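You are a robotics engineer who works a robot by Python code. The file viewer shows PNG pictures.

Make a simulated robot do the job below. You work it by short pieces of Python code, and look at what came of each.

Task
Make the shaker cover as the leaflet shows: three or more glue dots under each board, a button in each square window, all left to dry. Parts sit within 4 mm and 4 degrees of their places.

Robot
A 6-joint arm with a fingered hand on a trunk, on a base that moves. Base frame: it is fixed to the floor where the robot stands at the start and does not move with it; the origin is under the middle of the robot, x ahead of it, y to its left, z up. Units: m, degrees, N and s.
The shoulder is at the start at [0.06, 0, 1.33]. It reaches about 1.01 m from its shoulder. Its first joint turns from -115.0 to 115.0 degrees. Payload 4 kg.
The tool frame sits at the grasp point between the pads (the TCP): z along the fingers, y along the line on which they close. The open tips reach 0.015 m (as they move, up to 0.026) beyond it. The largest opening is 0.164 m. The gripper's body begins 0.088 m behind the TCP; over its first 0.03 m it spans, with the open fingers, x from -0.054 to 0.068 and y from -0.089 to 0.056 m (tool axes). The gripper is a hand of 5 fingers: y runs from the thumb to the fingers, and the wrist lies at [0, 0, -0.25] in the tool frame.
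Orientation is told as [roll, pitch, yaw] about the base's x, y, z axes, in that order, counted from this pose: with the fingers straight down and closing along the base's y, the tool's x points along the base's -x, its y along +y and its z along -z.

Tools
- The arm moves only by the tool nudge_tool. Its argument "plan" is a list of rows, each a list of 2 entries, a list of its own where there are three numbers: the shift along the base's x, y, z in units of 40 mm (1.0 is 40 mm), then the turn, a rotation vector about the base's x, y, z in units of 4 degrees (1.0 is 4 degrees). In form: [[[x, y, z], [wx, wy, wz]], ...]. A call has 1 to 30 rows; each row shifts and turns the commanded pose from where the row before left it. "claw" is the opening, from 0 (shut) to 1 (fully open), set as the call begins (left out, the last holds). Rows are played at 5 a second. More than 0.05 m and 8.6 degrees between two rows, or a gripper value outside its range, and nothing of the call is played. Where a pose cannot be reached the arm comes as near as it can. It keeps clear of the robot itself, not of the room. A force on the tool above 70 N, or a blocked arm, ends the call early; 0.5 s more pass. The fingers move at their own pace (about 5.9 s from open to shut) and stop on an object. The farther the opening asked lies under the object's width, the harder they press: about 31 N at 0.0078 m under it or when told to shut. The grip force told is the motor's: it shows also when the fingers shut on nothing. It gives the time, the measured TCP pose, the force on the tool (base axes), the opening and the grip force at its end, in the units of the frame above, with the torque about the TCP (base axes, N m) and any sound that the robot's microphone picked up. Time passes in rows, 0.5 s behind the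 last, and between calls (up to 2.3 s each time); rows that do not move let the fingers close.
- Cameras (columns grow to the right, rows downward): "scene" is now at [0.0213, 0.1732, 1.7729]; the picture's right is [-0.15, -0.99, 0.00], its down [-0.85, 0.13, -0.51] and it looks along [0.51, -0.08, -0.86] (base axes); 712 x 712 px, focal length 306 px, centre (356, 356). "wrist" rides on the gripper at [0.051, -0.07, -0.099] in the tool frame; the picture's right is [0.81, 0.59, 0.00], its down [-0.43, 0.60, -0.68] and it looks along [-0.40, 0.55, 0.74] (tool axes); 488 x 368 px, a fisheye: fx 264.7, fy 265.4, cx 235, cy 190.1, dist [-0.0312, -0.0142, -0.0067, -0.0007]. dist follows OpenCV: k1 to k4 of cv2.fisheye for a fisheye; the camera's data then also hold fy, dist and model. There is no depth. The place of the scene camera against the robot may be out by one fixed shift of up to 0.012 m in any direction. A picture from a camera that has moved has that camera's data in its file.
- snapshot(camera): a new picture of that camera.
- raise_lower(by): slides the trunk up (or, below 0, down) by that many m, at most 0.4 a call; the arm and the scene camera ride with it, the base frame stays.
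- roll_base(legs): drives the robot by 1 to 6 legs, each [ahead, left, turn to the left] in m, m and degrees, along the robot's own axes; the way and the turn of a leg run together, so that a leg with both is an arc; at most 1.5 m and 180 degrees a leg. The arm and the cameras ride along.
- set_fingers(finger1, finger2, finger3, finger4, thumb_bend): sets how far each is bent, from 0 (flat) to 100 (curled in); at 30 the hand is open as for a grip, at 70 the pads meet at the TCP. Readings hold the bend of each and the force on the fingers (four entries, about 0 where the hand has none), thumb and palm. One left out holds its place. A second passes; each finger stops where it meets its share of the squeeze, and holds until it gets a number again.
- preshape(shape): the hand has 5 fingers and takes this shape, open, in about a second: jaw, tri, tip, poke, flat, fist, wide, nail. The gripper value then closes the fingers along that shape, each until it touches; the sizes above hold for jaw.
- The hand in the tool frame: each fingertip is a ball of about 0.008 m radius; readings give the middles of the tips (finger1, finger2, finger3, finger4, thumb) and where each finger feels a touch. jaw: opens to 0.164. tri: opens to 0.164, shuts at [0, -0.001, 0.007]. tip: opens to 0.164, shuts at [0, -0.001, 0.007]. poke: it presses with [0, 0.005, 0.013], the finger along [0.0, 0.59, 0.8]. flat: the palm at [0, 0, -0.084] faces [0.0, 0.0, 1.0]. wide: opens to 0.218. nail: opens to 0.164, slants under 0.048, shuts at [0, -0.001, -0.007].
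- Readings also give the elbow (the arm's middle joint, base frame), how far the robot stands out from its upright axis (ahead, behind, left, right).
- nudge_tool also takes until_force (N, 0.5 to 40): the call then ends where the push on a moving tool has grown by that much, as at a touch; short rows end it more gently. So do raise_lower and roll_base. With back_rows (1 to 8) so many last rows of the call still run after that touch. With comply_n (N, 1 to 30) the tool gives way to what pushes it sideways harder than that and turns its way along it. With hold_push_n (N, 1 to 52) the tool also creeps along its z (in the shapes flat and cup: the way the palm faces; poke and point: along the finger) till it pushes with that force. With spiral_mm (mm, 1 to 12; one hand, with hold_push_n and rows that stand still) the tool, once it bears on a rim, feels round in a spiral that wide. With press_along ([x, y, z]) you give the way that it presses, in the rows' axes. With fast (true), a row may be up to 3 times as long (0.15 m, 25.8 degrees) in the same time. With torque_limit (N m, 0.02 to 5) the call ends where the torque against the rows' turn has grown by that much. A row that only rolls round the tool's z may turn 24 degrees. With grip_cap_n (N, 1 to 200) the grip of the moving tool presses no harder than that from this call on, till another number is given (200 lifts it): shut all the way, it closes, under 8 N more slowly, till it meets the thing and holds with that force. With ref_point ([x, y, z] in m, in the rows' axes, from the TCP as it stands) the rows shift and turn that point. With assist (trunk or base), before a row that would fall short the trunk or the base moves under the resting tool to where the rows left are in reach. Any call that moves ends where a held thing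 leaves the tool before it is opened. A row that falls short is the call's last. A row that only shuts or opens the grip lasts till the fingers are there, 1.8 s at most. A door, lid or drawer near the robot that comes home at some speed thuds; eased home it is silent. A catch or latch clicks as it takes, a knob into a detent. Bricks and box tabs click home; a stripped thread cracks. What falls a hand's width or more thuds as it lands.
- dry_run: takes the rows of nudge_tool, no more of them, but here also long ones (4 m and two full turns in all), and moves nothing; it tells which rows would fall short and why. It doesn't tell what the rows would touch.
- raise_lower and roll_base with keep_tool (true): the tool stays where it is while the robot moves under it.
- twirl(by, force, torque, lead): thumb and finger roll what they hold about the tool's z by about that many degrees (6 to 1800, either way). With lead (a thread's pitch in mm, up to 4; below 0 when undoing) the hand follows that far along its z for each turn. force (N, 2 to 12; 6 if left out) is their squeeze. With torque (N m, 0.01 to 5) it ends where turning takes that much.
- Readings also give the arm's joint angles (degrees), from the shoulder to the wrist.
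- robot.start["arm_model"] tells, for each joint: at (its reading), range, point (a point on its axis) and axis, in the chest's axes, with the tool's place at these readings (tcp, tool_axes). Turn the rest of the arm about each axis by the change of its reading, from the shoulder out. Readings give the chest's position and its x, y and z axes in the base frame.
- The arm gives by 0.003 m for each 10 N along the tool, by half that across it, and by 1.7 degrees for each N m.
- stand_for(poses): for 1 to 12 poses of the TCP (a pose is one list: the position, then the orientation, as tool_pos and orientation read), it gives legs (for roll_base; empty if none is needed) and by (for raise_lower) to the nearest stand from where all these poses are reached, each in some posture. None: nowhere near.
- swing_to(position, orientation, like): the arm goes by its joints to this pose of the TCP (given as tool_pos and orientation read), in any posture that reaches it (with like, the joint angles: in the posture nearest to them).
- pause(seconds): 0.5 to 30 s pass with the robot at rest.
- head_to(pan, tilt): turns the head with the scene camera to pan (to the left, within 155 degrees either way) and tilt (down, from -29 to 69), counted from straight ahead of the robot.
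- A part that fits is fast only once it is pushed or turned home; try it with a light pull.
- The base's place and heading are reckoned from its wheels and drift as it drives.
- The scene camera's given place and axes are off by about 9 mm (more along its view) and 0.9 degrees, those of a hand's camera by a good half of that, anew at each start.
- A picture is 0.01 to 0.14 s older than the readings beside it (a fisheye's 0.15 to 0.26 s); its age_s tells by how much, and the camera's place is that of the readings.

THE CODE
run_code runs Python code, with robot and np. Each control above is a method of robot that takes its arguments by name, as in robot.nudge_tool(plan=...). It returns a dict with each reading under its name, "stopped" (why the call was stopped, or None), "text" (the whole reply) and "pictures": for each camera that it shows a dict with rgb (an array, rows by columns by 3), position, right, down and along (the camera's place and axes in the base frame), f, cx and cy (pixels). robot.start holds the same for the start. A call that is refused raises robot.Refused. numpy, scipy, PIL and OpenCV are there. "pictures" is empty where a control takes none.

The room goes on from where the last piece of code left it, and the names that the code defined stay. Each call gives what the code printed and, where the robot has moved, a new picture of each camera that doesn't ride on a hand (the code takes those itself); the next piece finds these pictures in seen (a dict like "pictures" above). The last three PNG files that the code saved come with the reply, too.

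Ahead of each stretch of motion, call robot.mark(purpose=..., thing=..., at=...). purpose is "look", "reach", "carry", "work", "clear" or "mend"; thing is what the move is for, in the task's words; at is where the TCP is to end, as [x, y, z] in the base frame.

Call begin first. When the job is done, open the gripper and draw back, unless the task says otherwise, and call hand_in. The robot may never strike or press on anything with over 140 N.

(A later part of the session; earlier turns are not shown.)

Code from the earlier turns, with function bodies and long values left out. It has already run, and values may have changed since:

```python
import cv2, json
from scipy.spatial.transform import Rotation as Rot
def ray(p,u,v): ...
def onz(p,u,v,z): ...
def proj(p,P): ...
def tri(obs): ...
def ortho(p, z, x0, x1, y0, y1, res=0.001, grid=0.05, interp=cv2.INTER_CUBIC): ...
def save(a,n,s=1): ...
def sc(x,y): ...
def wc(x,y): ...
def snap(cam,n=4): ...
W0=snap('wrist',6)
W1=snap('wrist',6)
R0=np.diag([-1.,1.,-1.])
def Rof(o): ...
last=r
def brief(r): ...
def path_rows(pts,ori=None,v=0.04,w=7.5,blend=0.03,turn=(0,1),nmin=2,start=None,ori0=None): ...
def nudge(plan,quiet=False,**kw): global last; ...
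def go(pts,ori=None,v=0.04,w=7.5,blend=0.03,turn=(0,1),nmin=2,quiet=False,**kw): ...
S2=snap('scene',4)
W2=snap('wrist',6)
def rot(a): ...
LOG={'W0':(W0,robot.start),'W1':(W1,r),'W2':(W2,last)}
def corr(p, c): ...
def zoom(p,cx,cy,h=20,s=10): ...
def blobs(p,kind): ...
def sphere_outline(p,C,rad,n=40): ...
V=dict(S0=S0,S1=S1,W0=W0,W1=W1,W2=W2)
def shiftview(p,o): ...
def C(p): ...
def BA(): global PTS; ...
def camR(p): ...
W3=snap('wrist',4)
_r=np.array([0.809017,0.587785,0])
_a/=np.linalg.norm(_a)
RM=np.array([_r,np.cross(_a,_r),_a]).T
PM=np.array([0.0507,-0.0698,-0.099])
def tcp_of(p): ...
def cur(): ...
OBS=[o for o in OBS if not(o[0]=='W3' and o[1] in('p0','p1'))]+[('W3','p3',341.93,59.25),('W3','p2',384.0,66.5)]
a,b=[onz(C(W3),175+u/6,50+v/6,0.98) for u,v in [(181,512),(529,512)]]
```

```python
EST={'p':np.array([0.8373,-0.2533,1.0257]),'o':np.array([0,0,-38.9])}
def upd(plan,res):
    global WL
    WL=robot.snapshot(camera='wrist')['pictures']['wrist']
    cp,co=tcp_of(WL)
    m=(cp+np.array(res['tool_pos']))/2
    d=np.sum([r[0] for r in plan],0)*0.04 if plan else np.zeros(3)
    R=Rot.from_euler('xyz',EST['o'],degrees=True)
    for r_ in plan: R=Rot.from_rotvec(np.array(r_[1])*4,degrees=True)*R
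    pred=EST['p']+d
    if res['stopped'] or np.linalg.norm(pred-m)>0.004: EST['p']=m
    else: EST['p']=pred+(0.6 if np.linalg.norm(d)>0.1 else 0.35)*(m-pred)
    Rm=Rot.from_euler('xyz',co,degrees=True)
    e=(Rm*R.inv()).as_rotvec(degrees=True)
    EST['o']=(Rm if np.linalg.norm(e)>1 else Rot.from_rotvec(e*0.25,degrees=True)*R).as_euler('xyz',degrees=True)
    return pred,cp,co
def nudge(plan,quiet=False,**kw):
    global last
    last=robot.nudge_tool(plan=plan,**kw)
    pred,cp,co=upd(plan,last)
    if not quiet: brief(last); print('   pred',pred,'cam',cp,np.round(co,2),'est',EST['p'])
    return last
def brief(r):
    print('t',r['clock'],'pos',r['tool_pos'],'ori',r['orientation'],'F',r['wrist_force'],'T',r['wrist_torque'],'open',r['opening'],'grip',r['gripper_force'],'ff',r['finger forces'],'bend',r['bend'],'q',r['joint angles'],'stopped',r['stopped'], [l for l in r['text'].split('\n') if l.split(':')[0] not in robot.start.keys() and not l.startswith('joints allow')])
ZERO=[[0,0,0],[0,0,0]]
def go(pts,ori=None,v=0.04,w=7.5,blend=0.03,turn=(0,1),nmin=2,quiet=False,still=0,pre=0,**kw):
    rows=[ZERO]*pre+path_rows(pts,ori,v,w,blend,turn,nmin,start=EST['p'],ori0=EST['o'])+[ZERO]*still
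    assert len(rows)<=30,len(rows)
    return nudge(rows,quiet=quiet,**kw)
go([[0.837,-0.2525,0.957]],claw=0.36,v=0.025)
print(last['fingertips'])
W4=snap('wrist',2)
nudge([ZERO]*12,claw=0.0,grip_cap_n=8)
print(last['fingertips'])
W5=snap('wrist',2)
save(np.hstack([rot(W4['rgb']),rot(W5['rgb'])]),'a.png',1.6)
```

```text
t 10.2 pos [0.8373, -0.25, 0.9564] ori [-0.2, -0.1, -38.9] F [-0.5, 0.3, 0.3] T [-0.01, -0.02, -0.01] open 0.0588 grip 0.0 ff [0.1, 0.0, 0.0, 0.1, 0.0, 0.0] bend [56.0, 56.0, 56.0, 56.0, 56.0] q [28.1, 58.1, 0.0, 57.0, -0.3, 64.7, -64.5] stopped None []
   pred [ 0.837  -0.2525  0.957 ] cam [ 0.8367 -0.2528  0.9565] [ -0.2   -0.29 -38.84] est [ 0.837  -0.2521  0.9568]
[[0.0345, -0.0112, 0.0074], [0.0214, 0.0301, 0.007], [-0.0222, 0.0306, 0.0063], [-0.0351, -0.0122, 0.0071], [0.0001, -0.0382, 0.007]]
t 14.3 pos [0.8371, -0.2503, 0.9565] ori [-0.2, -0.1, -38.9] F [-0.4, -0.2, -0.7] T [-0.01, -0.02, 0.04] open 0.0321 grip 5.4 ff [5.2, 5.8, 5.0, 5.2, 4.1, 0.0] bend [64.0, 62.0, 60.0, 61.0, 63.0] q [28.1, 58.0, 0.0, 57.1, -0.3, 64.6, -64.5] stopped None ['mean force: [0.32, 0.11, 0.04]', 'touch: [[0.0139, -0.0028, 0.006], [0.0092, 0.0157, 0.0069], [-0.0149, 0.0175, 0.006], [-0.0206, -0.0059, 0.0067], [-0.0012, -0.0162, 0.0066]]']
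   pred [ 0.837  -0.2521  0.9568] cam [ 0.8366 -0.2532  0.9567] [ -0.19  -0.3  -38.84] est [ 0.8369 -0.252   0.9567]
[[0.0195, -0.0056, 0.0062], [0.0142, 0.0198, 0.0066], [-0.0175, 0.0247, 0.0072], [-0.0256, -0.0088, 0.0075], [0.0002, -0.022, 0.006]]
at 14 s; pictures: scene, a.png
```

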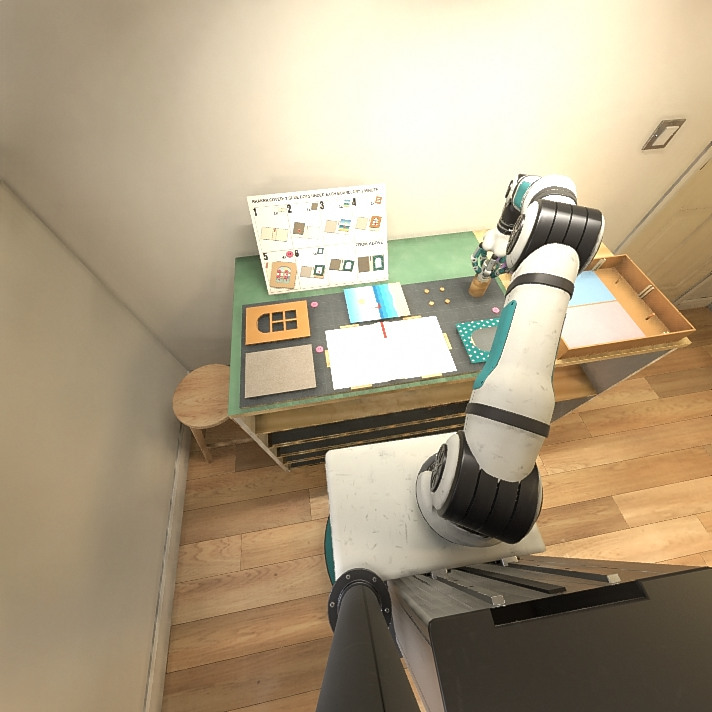

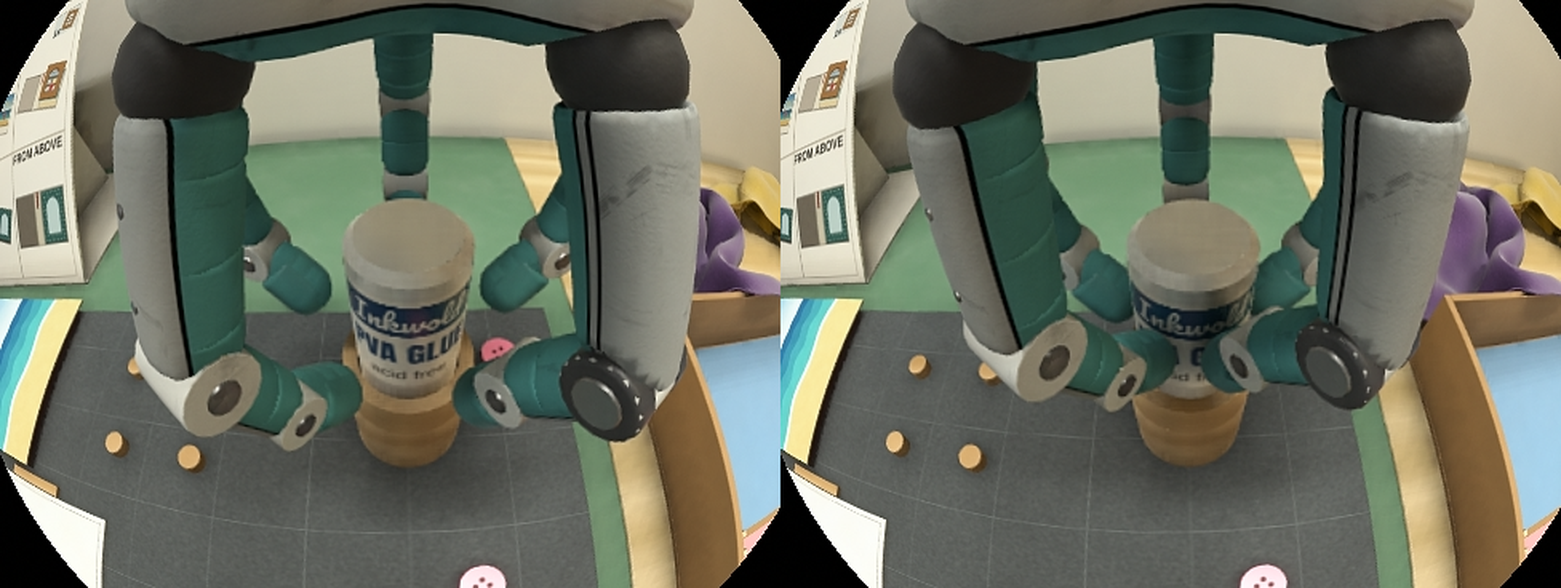

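```python
GRIP1=dict(last); PB=EST['p'].copy()
robot.mark(purpose='carry',thing='glue bottle',at=[0.61,0.10,1.0])
go([[0.837,-0.2522,1.075],[0.72,-0.08,1.06]],blend=0.03,v=0.03)
print(last['fingertips'])
W6=snap('wrist',4);S6=snap('scene',4)
save(rot(W6['rgb']),'a.png',2.4)
u,v=proj(C(S6),EST['p']-[0,0,0.05]); save(zoom(S6,u,v,50,9),'b.png')
```

```text
t 17.5 pos [0.7201, -0.0781, 1.0583] ori [-0.3, -0.2, -38.9] F [0.1, 0.0, -1.2] T [0.01, 0.05, -0.01] open 0.0319 grip 8.4 ff [7.1, 7.6, 7.7, 7.8, 5.7, 0.0] bend [64.0, 62.0, 60.0, 61.0, 63.0] q [13.8, 27.9, 0.0, 93.0, -0.4, 58.9, -50.1] stopped None ['touch: [[0.0142, -0.0031, 0.0074], [0.0098, 0.0157, 0.0069], [-0.0144, 0.018, 0.0056], [-0.021, -0.0048, 0.0063], [-0.0014, -0.0146, 0.0064]]']
   pred [ 0.72 -0.08  1.06] cam [ 0.7213 -0.0796  1.0582] [ -0.21  -0.38 -38.84] est [ 0.7204 -0.0793  1.0589]
[[0.0193, -0.0062, 0.0073], [0.0142, 0.0198, 0.0066], [-0.0175, 0.0247, 0.0072], [-0.0259, -0.0076, 0.0058], [-0.0004, -0.0204, 0.0059]]
at 17 s; pictures: scene, a.png, b.png
```

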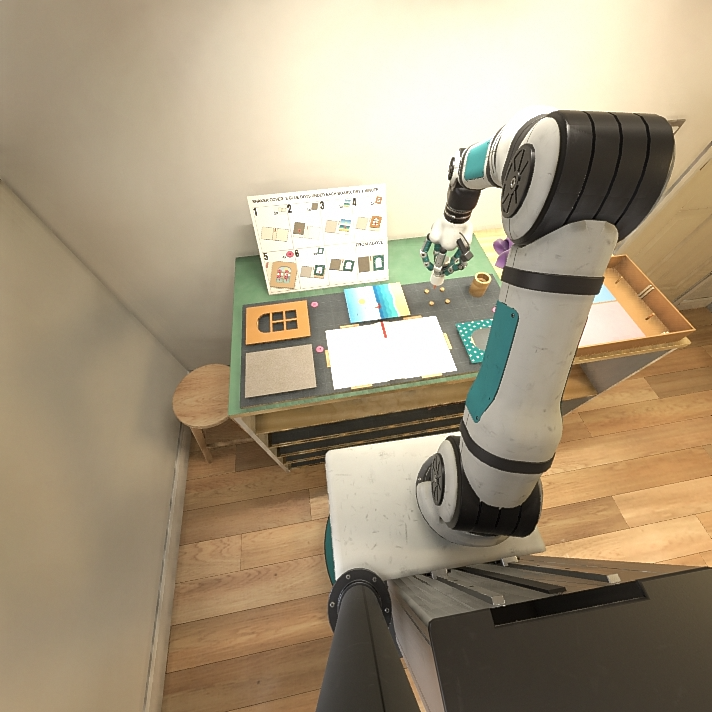

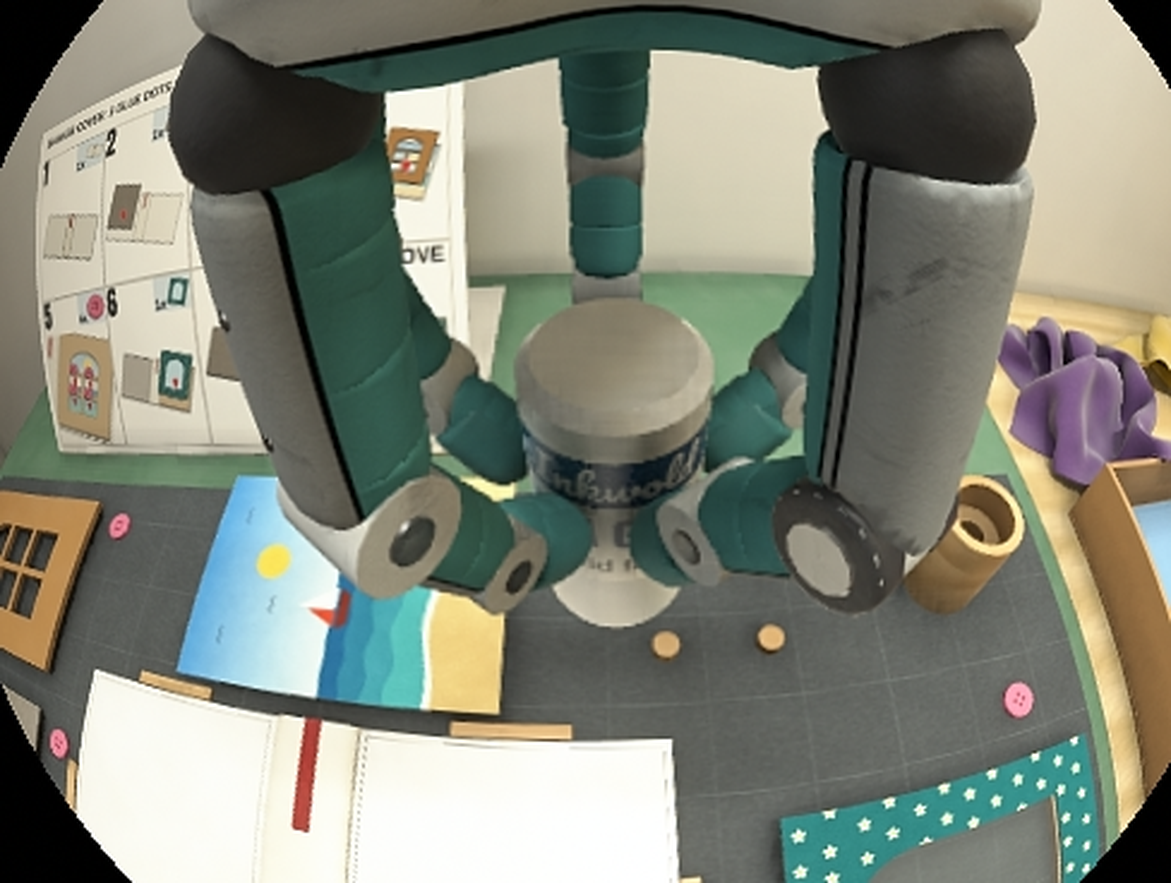

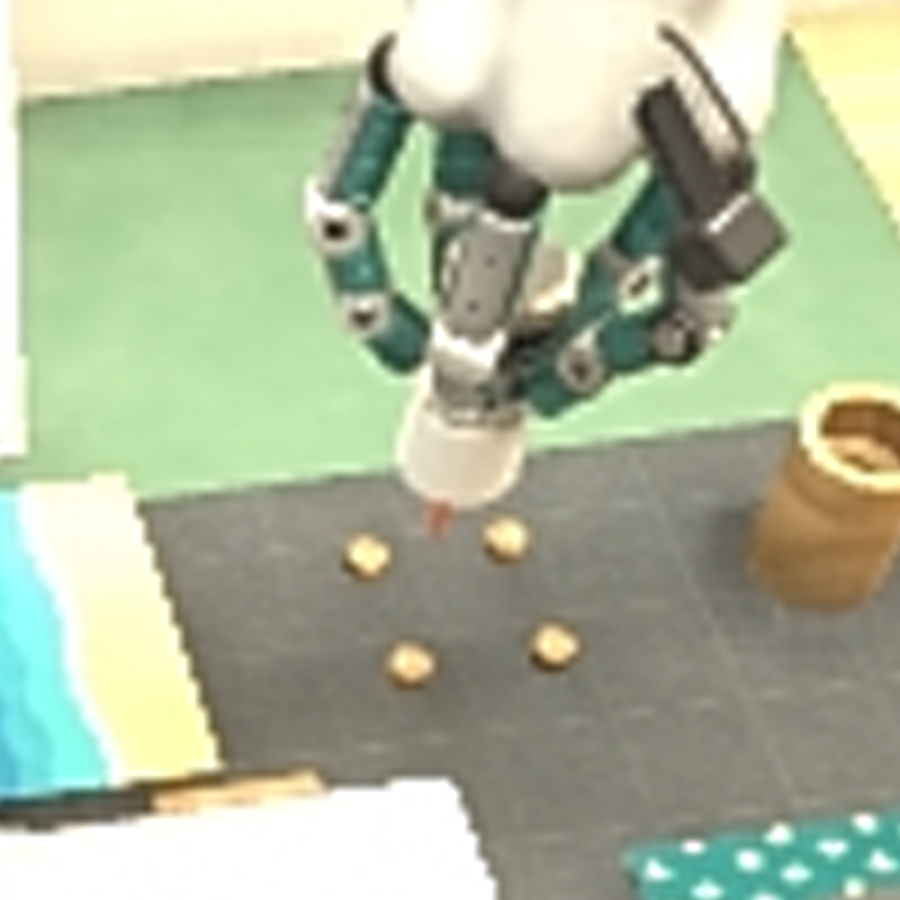

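```python
Rt=Rof(EST['o']); ax=EST['p']+Rt@[-0.004,0.003,0]
tu,tv=u-50+437/9,v-50+536/9
zs=np.arange(0.9,1.05,0.001); d=[np.linalg.norm(onz(C(S6),tu,tv,z)[:2]-ax[:2]) for z in zs]; print(ax,zs[np.argmin(d)]-ax[2],min(d))
TH=np.radians(15.0)
def D2B(a,b,z=0.0):
    a,b=np.asarray(a,float),np.asarray(b,float)
    return np.stack([a*np.cos(TH)-b*np.sin(TH),a*np.sin(TH)+b*np.cos(TH),np.zeros_like(a)+z],-1)
def B2D(P):
    P=np.asarray(P,float); return np.stack([P[...,0]*np.cos(TH)+P[...,1]*np.sin(TH),-P[...,0]*np.sin(TH)+P[...,1]*np.cos(TH),P[...,2]],-1)
def dortho(p,z,x0,x1,y0,y1,res=0.0005,grid=0.05):
    xs=np.arange(x1,x0,-res); ys=np.arange(y1,y0,-res)
    X,Y=np.meshgrid(xs,ys,indexing='ij')
    uv=proj(p,D2B(X,Y,z)).astype(np.float32)
    o=cv2.remap(np.ascontiguousarray(p['rgb']),uv[...,0],uv[...,1],cv2.INTER_CUBIC)
    if grid:
        for gx in np.arange(np.ceil(x0/grid)*grid,x1,grid):
            r=int(round((x1-gx)/res)); cv2.line(o,(0,r),(12,r),(255,0,0),1); cv2.putText(o,'%.2f'%gx,(14,r+4),0,0.4,(255,0,0),1)
            for gy in np.arange(np.ceil(y0/grid)*grid,y1,grid):
                c=int(round((y1-gy)/res)); cv2.drawMarker(o,(c,r),(255,0,0),0,5,1)
        for gy in np.arange(np.ceil(y0/grid)*grid,y1,grid):
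            c=int(round((y1-gy)/res)); cv2.line(o,(c,0),(c,12),(255,0,0),1); cv2.putText(o,'%.2f'%gy,(c-16,24),0,0.4,(255,0,0),1)
    return o
save(dortho(C(W6),0.857,0.42,0.86,-0.55,0.3,0.0006),'a.png')
save(dortho(C(W1),0.857,0.42,0.86,-0.55,0.3,0.0006),'b.png')
save(dortho(C(S6),0.857,0.42,0.86,-0.55,0.3,0.0006),'c.png')
print(blobs(W6,'pink'),blobs(W6,'peg'),blobs(W5,'peg'))
```

```text
[ 0.7254 -0.0795  1.059 ] -0.09095228601295935 0.005352815137316027
[([463.03, 57.79], 66), ([62.72, 76.01], 139), ([437.7, 148.43], 60), ([447.57, 239.83], 35)] [([199.76, 0.47], 17), ([457.76, 40.56], 63), ([209.61, 98.76], 82), ([165.93, 101.67], 83), ([353.05, 111.34], 38), ([282.66, 163.94], 105), ([414.72, 199.75], 32), ([451.1, 215.8], 10), ([316.52, 287.63], 60)] [([416.03, 91.05], 108), ([358.71, 134.51], 68), ([401.85, 139.36], 85), ([484.78, 290.39], 23), ([457.6, 302.89], 53), ([460.76, 315.48], 29), ([455.08, 313.92], 25), ([27.0, 340.36], 11)]
at 17 s; pictures: a.png, b.png, c.png
```

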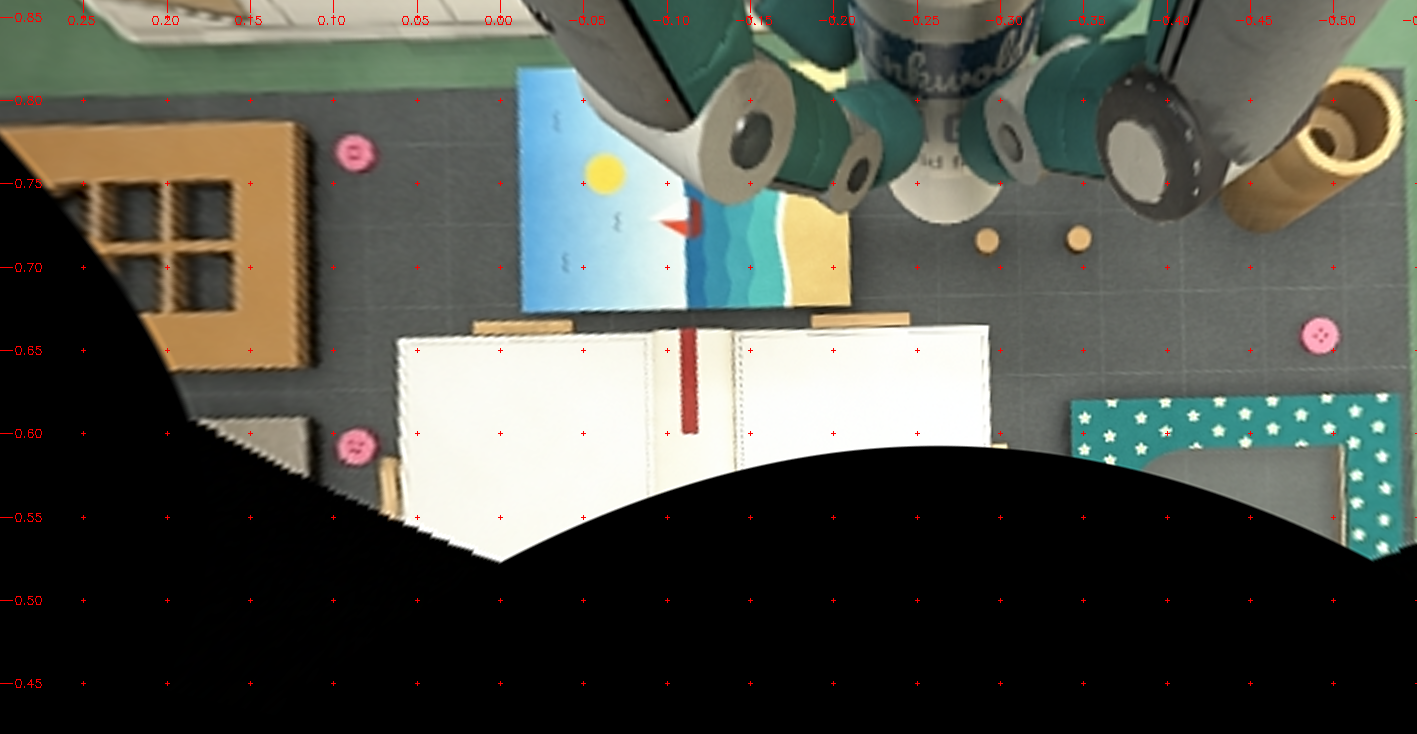

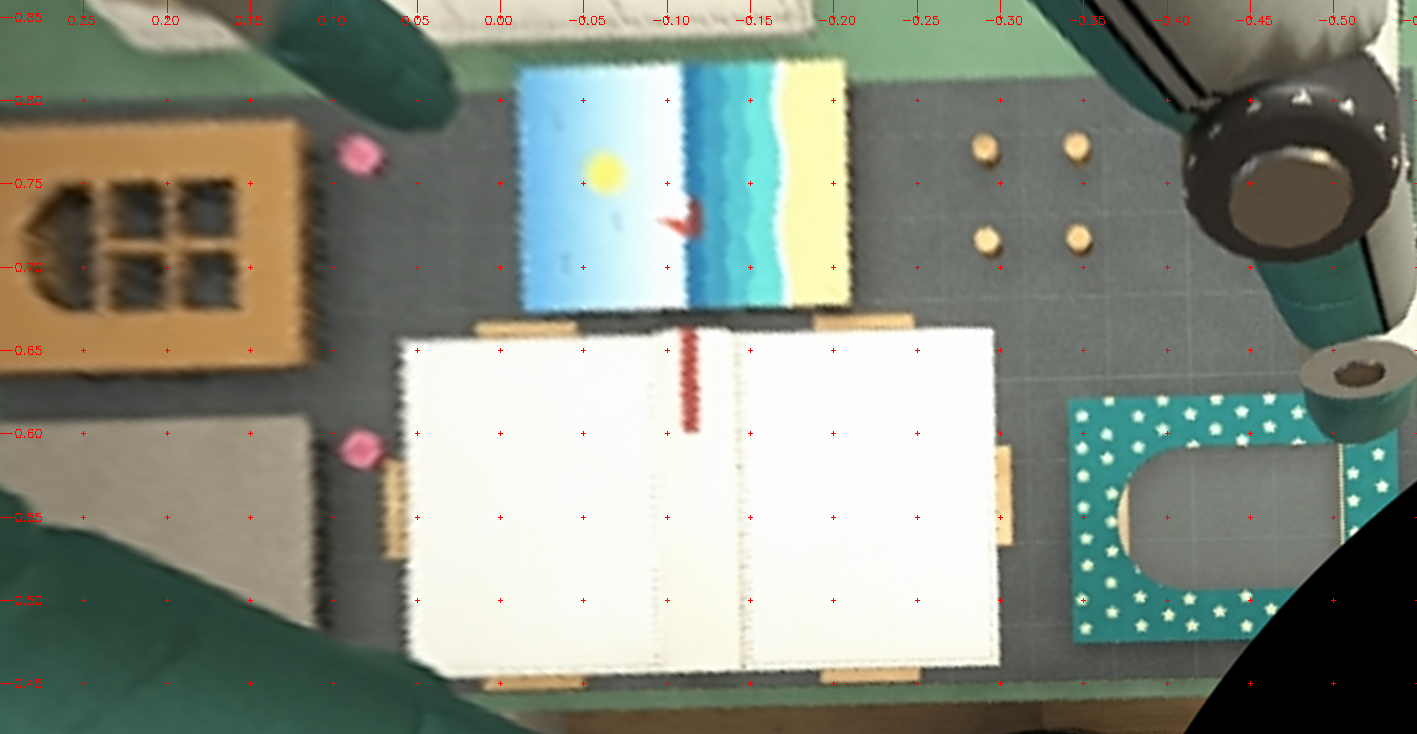

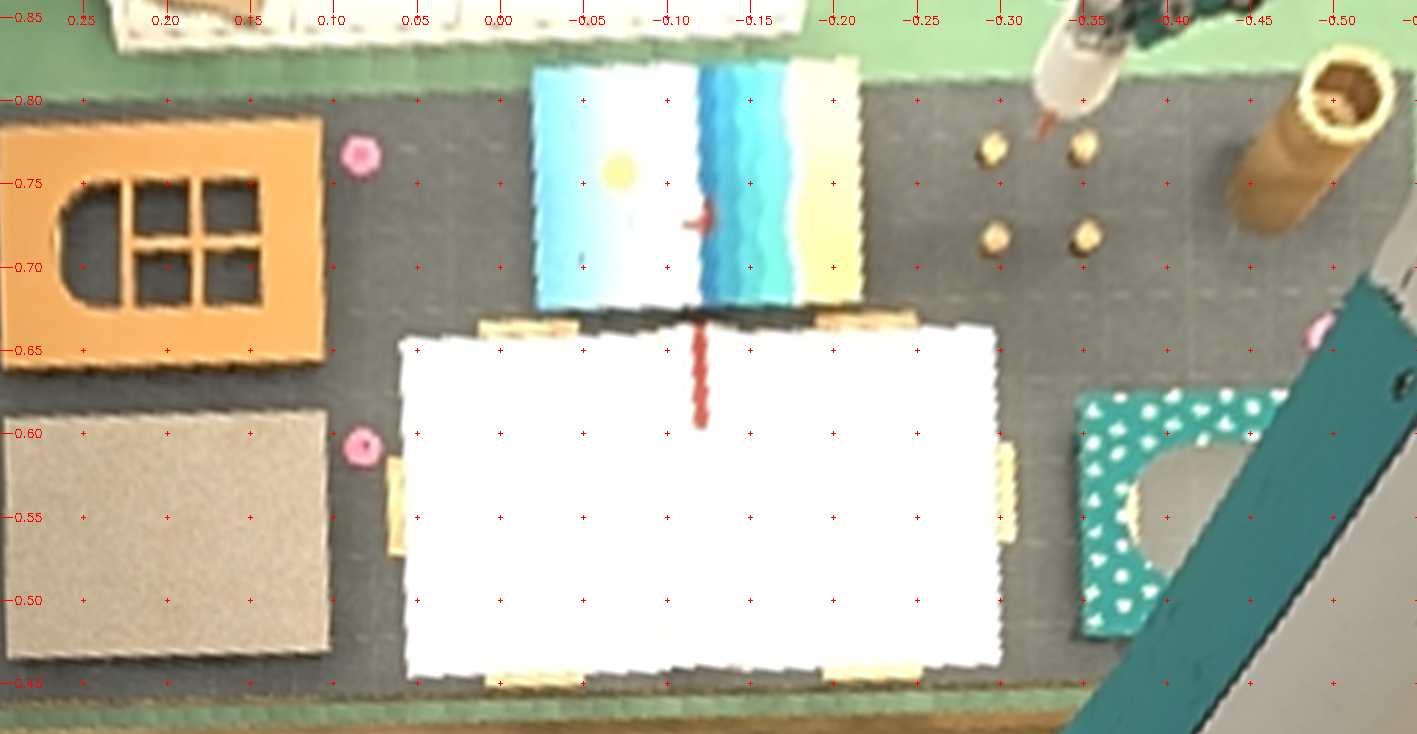

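```python
COV=np.array([0.560,-0.121]); CTH=np.radians(1.2)
def cov(a,b,z):
    return D2B(COV[0]+a*np.cos(CTH)-b*np.sin(CTH),COV[1]+a*np.sin(CTH)+b*np.cos(CTH),z)
OFF=Rof([0,0,-38.9])@np.array([-0.004,0.003,0])
P=cov(0.06,0.1015-0.04,0.972)-OFF
robot.mark(purpose='carry',thing='glue bottle',at=P.tolist())
go([P+[0,0,0.02],P],blend=0.02,v=0.03,still=2)
W7=snap('wrist',4)
robot.mark(purpose='work',thing='glue dots for the grey board',at=(P-[0,0,0.02]).tolist())
nudge([[[0,0,-0.0012/0.04],[0,0,0]]]*28,until_force=2.5)
W8=snap('wrist',4);S8=snap('scene',4)
save(rot(W8['rgb']),'a.png',2.4)
u,v=proj(C(S8),EST['p']-[0,0,0.07]); save(zoom(S8,u,v,50,9),'b.png')
```

```text
t 20.5 pos [0.6087, 0.1032, 0.9734] ori [0.0, -0.1, -38.9] F [-0.1, 0.5, -1.0] T [0.02, 0.02, 0.0] open 0.0319 grip 8.0 ff [6.7, 7.8, 7.7, 7.8, 5.4, 0.1] bend [64.0, 62.0, 60.0, 61.0, 63.0] q [-7.8, 25.4, 0.0, 111.2, -0.1, 43.2, -28.6] stopped None ['mean force: [0.18, -0.19, -0.81]', 'touch: [[0.0141, -0.0035, 0.0073], [0.0098, 0.0158, 0.0069], [-0.0152, 0.0191, 0.006], [-0.0211, -0.0058, 0.0059], [-0.0008, -0.0147, 0.0057]]']
   pred [0.6077 0.104  0.972 ] cam [0.608  0.1022 0.9728] [  0.04  -0.07 -38.9 ] est [0.6081 0.1032 0.9727]
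t 26.1 pos [0.6076, 0.1046, 0.9449] ori [0.0, -0.2, -38.9] F [0.2, -0.5, 0.4] T [0.0, 0.04, 0.03] open 0.0331 grip 8.0 ff [7.2, 8.0, 8.7, 7.3, 4.4, 0.0] bend [64.0, 62.0, 60.0, 61.0, 62.0] q [-7.9, 28.6, 0.0, 111.5, -0.2, 39.8, -28.5] stopped stopped in row 25: the force on the tool changed by as much as was asked; the commanded pose now lies on the row's line, as far along as the tool got ['touch: [[0.0133, -0.0032, 0.0071], [0.0098, 0.0165, 0.0067], [-0.015, 0.0192, 0.0054], [-0.0207, -0.0062, 0.0055], [-0.0015, -0.0154, 0.004]]', "stopped in row 25: the force on the tool changed by as much as was asked; the commanded pose now lies on the row's line, as far along as the tool got"]
   pred [0.6081 0.1032 0.9391] cam [0.6078 0.1044 0.946 ] [ -0.01  -0.09 -38.87] est [0.6077 0.1045 0.9454]
at 26 s; pictures: scene, a.png, b.png
```

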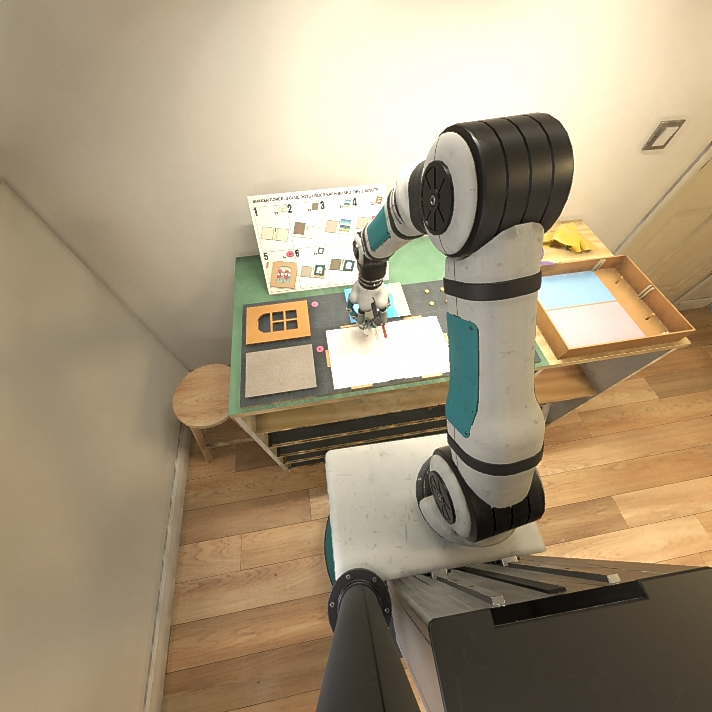

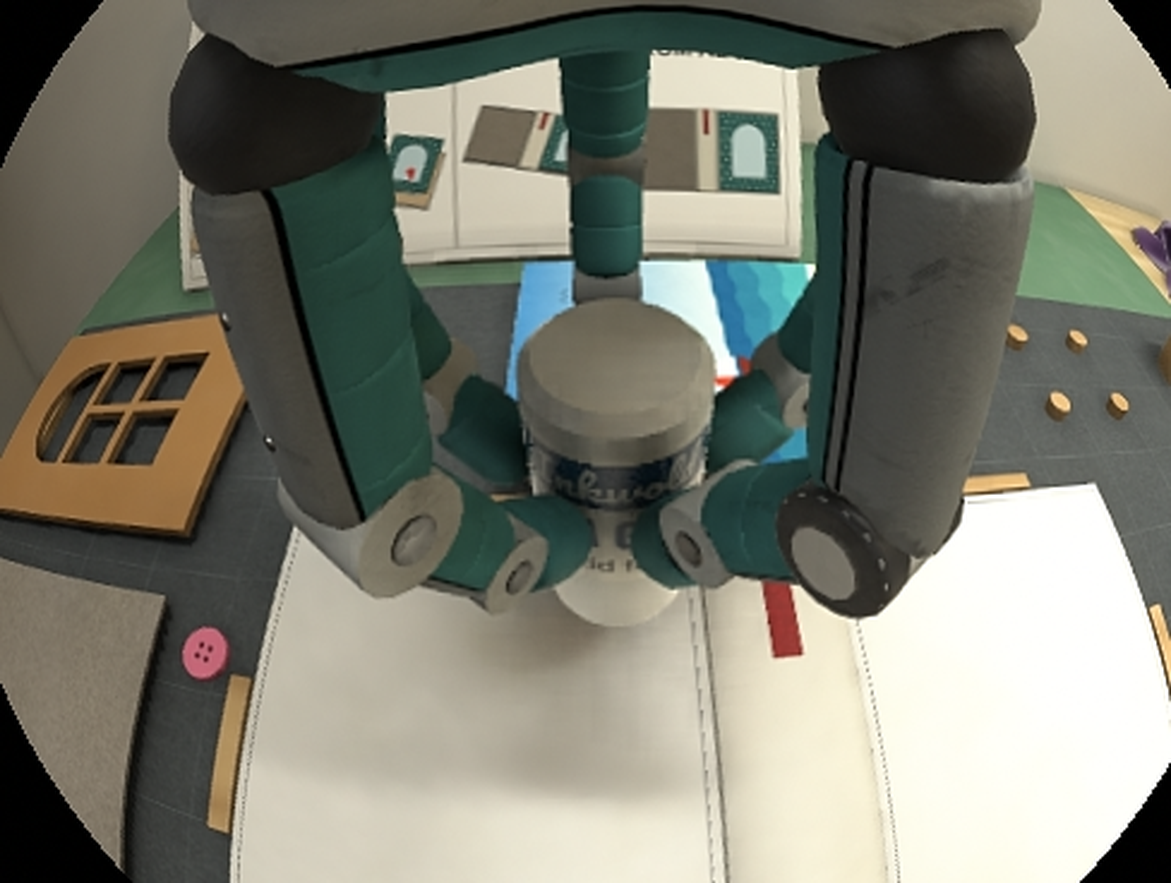

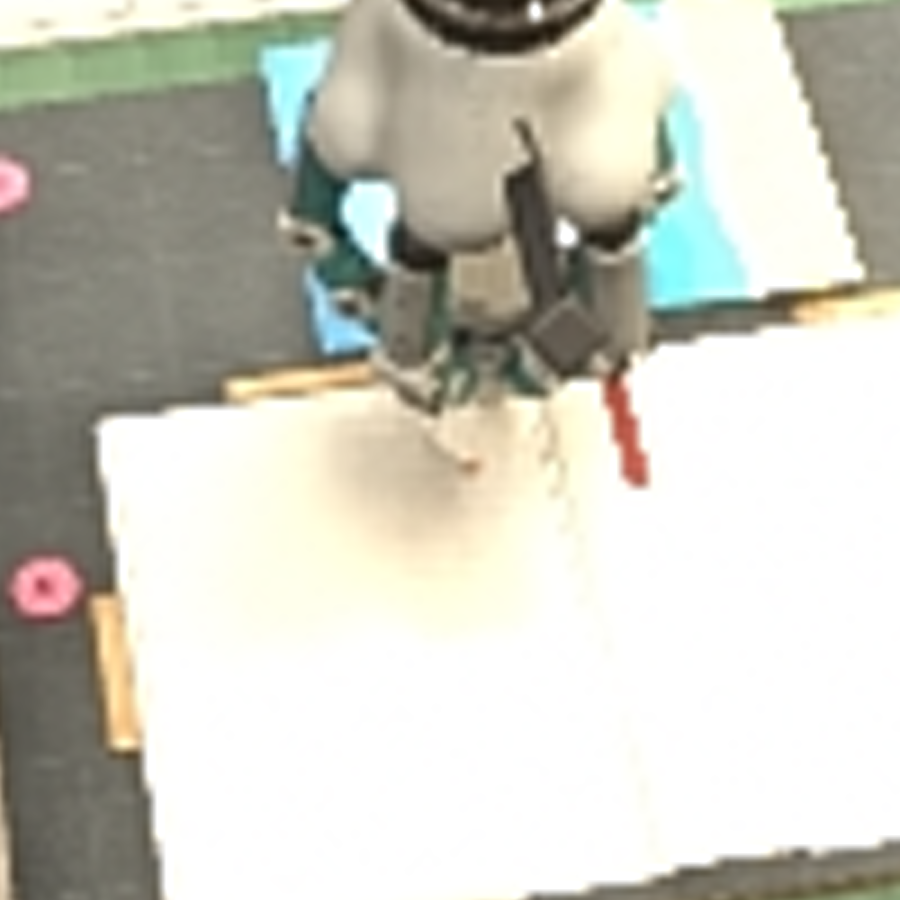

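```python
DOT1=EST['p']+OFF; DOT1[2]=0.856
nudge([[[0,0,-0.0007/0.04],[0,0,0]]]*2+[ZERO]*2)
P=cov(0.066,0.1015+0.04,0.972)-OFF
go([EST['p']+[0,0,0.025],P],blend=0.015,v=0.025)
W9=snap('wrist',6);S9=snap('scene',4)
save(rot(W9['rgb']),'a.png',2.4)
u,v=proj(C(W9),DOT1); u2,v2=proj(C(S9),DOT1); print(u,v)
save(np.hstack([rot(zoom(W9,u,v,40,8)),zoom(S9,u2,v2,20,16)]),'b.png')
```

```text
t 27.2 pos [0.6076, 0.1045, 0.9449] ori [0.0, -0.2, -38.9] F [0.4, -0.6, -0.3] T [-0.01, -0.01, -0.02] open 0.0331 grip 8.0 ff [7.4, 8.0, 8.6, 7.4, 4.5, 0.1] bend [64.0, 62.0, 60.0, 61.0, 62.0] q [-7.9, 28.6, 0.0, 111.5, -0.2, 39.8, -28.5] stopped None ['mean force: [0.03, 0.04, 0.22]', 'touch: [[0.0133, -0.0025, 0.0073], [0.01, 0.0158, 0.0073], [-0.0148, 0.0194, 0.0063], [-0.0212, -0.0057, 0.0062], [-0.0013, -0.0161, 0.0049]]']
   pred [0.6077 0.1045 0.944 ] cam [0.6078 0.1044 0.946 ] [ -0.    -0.09 -38.87] est [0.6077 0.1045 0.9445]
t 28.9 pos [0.5918, 0.1829, 0.9717] ori [-0.1, -0.2, -38.9] F [-0.5, 0.0, -1.4] T [-0.01, 0.02, -0.01] open 0.0331 grip 7.7 ff [7.5, 8.0, 8.5, 7.1, 4.5, 0.0] bend [64.0, 63.0, 60.0, 61.0, 62.0] q [-16.7, 28.3, 0.0, 106.8, -0.2, 44.8, -19.6] stopped None ['touch: [[0.0143, -0.0028, 0.0063], [0.0092, 0.0156, 0.0058], [-0.0148, 0.0177, 0.0058], [-0.0205, -0.0067, 0.0069], [-0.0013, -0.0163, 0.0057]]']
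   pred [0.5911 0.1825 0.972 ] cam [0.5926 0.1827 0.9717] [  0.05  -0.13 -38.96] est [0.5915 0.1826 0.9719]
141.74689925200684 98.02880885915592
at 29 s; pictures: scene, a.png, b.png
```

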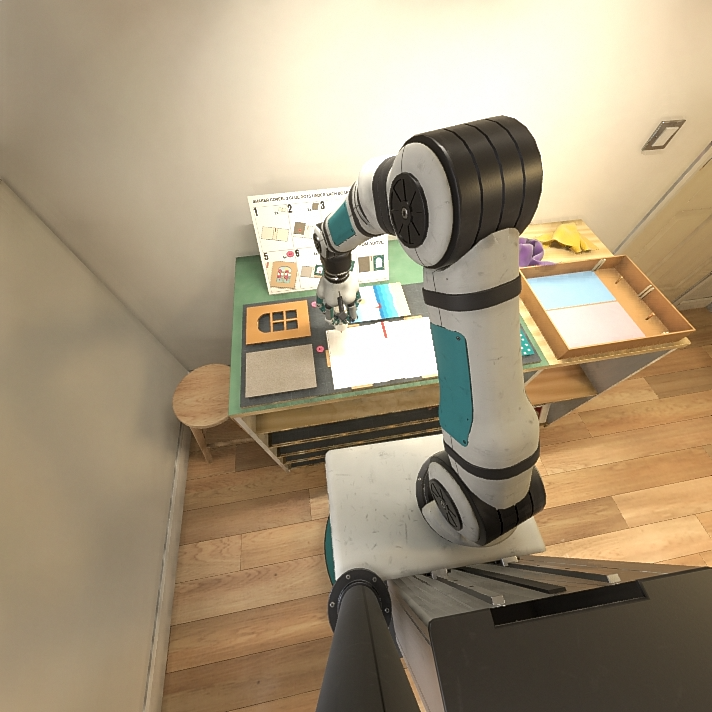

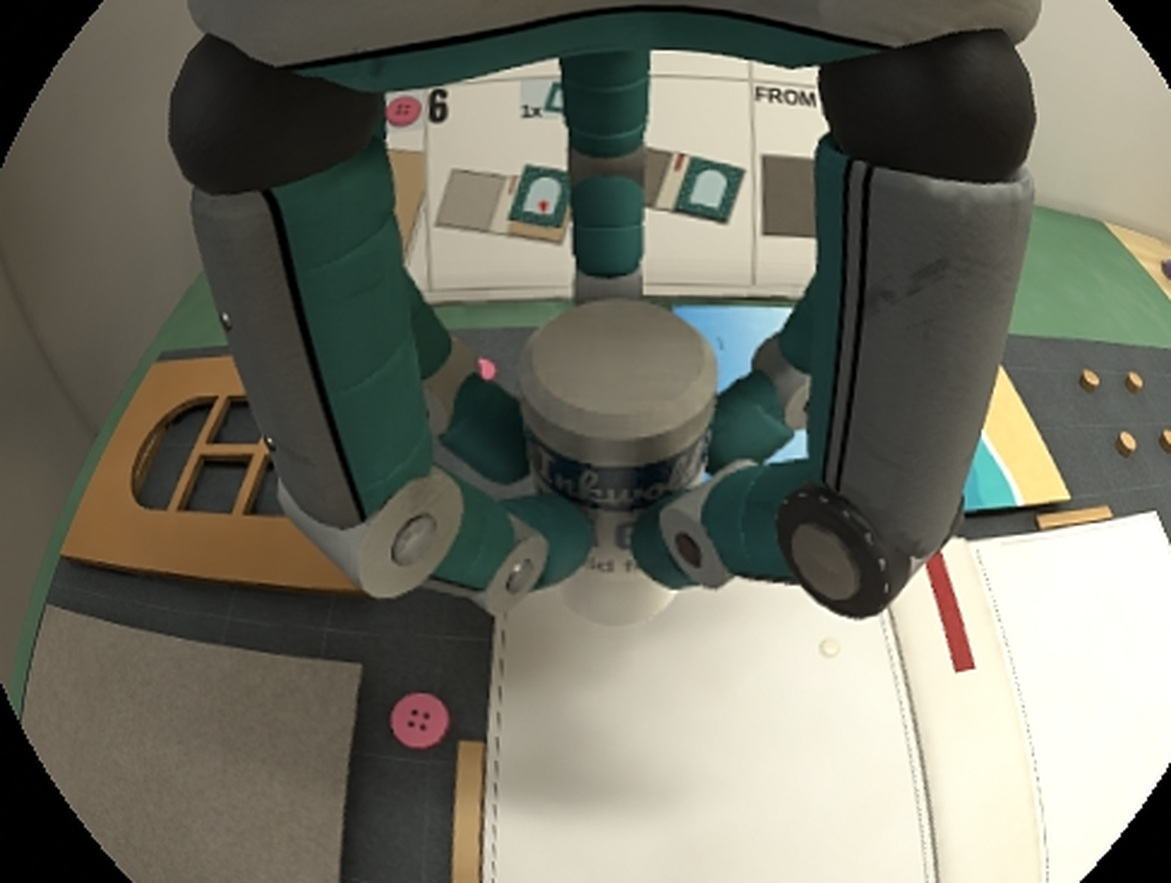

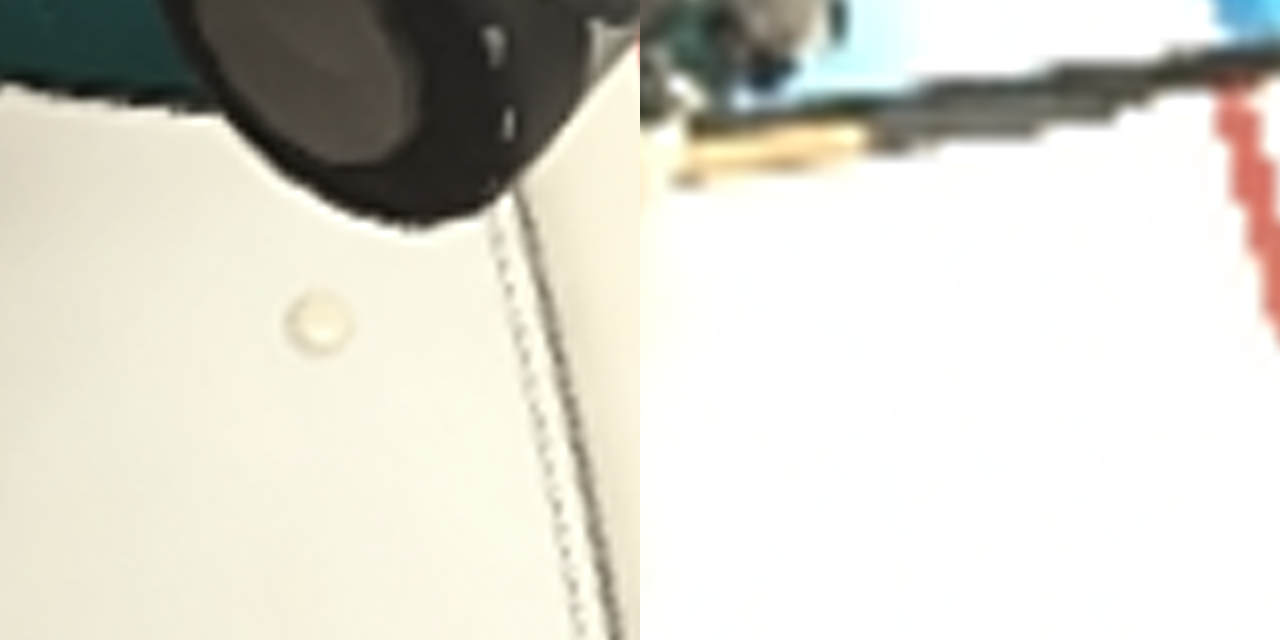

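```python
def dab(zc,force=2.5):
    dz=EST['p'][2]-(zc+0.004)
    n=max(1,int(np.ceil(dz/0.005)))
    r=nudge([[[0,0,-dz/n/0.04],[0,0,0]]]*n+[[[0,0,-0.0012/0.04],[0,0,0]]]*10,until_force=force,quiet=True)
    print('dab t',r['clock'],EST['p'],r['wrist_force'],r['stopped'] and r['stopped'][:18],n)
    return EST['p']+OFF
DOTS=[DOT1]; PICS=[]
robot.mark(purpose='work',thing='glue dots for the grey board',at=(cov(0.066,0.1415,0.9455)-OFF).tolist())
DOTS.append(dab(0.9455))
for a,b in [(-0.062,0.1415),(-0.056,0.0615)]:
    P=cov(a,b,0.968)-OFF
    robot.mark(purpose='work',thing='glue dots for the grey board',at=[P[0],P[1],0.9455])
    go([EST['p']+[0,0,0.022],P],blend=0.015,v=0.03,pre=3,quiet=True)
    PICS.append(snap('wrist',3))
    DOTS.append(dab(0.9455))
W10,W11=PICS
save(rot(W10['rgb']),'a.png',2);save(rot(W11['rgb']),'b.png',2)
```

```text
dab t 31.5 [0.5923 0.1832 0.9457] [0.0, -0.2, 0.9] stopped in row 11: 5
dab t 36.4 [0.4665 0.1472 0.9448] [0.7, -0.2, 1.0] stopped in row 10: 4
dab t 41.2 [0.4971 0.0706 0.945 ] [0.4, 1.0, -0.1] stopped in row 10: 4
at 41 s; pictures: scene, a.png, b.png
```

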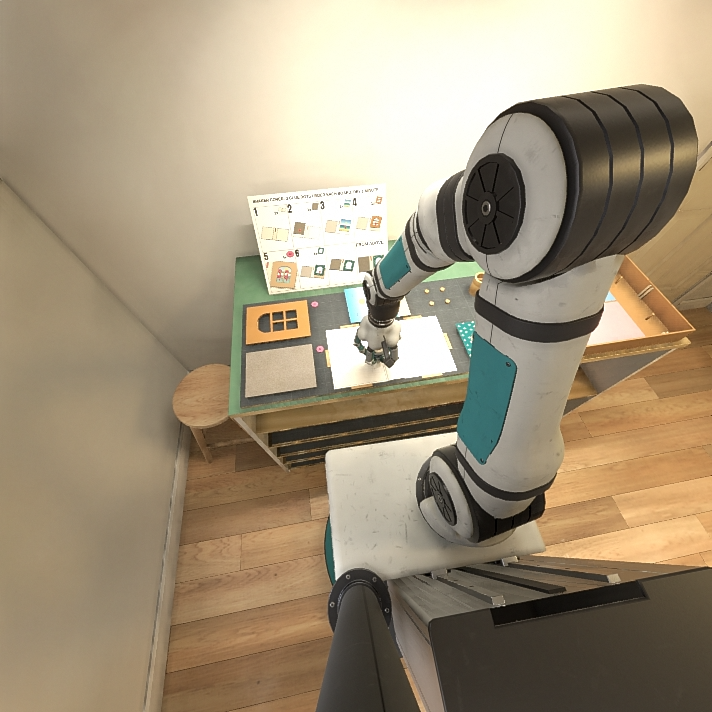

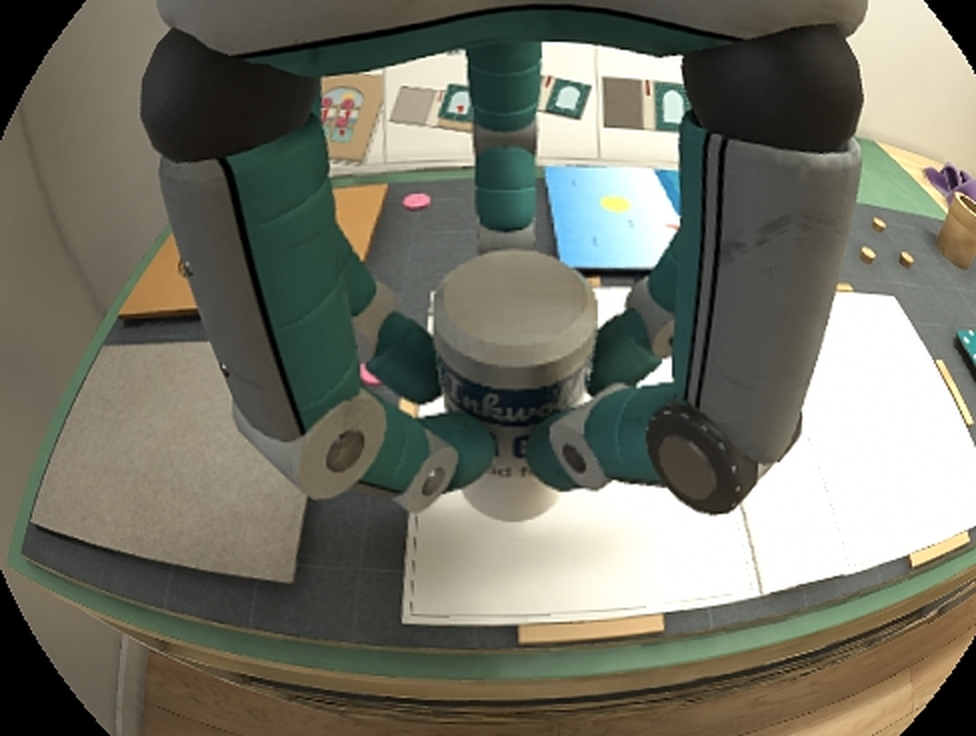

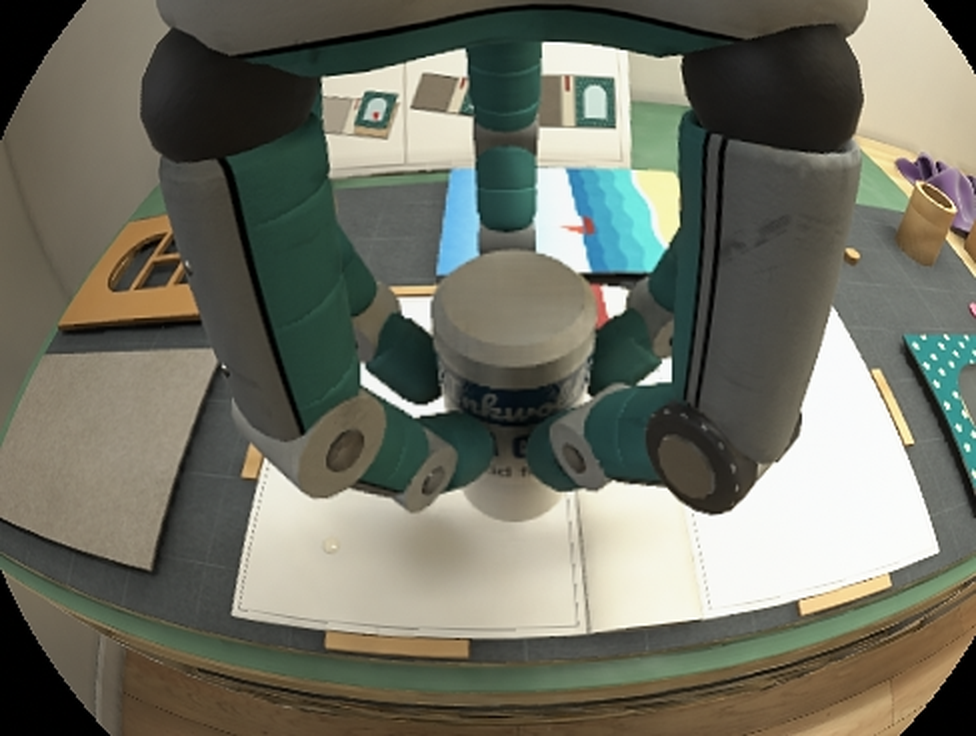

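```python
robot.mark(purpose='carry',thing='glue bottle',at=[0.837,-0.2527,0.957])
go([EST['p']+[0,0,0.05],[0.78,-0.20,1.035],[0.837,-0.2527,1.025]],blend=0.04,v=0.04,pre=3,still=1)
W12=snap('wrist',4)
save(rot(W12['rgb']),'a.png',2)
print(blobs(W12,'pink'),blobs(W12,'peg')[:4]); print(blobs(W3,'pink'),blobs(W3,'peg')[:3])
save(rot(((W12['rgb'].astype(int)+W3['rgb'])//2).astype(np.uint8)),'b.png',2.4)
```

```text
t 45.8 pos [0.8393, -0.2531, 1.0233] ori [0.0, -0.1, -38.9] F [0.2, 0.7, -1.2] T [0.04, 0.01, -0.02] open 0.0324 grip 7.9 ff [8.0, 7.4, 8.3, 8.5, 4.6, 0.0] bend [64.0, 62.0, 60.0, 61.0, 62.0] q [28.4, 54.3, 0.0, 54.0, 0.0, 71.6, -64.9] stopped None ['touch: [[0.0142, -0.0035, 0.0067], [0.01, 0.0171, 0.0069], [-0.015, 0.0193, 0.0058], [-0.0213, -0.0048, 0.006], [-0.0004, -0.0162, 0.0059]]']
   pred [ 0.837  -0.2527  1.025 ] cam [ 0.8404 -0.254   1.0234] [  0.08  -0.06 -38.84] est [ 0.8387 -0.2532  1.024 ]
[([188.38, 112.54], 230)] [([344.09, 59.07], 99), ([386.0, 66.5], 78), ([337.45, 103.8], 85), ([471.8, 101.7], 10)]
[([187.17, 112.31], 213)] [([341.93, 59.25], 99), ([384.0, 66.5], 78), ([260.85, 104.68], 47)]
at 46 s; pictures: scene, a.png, b.png
```

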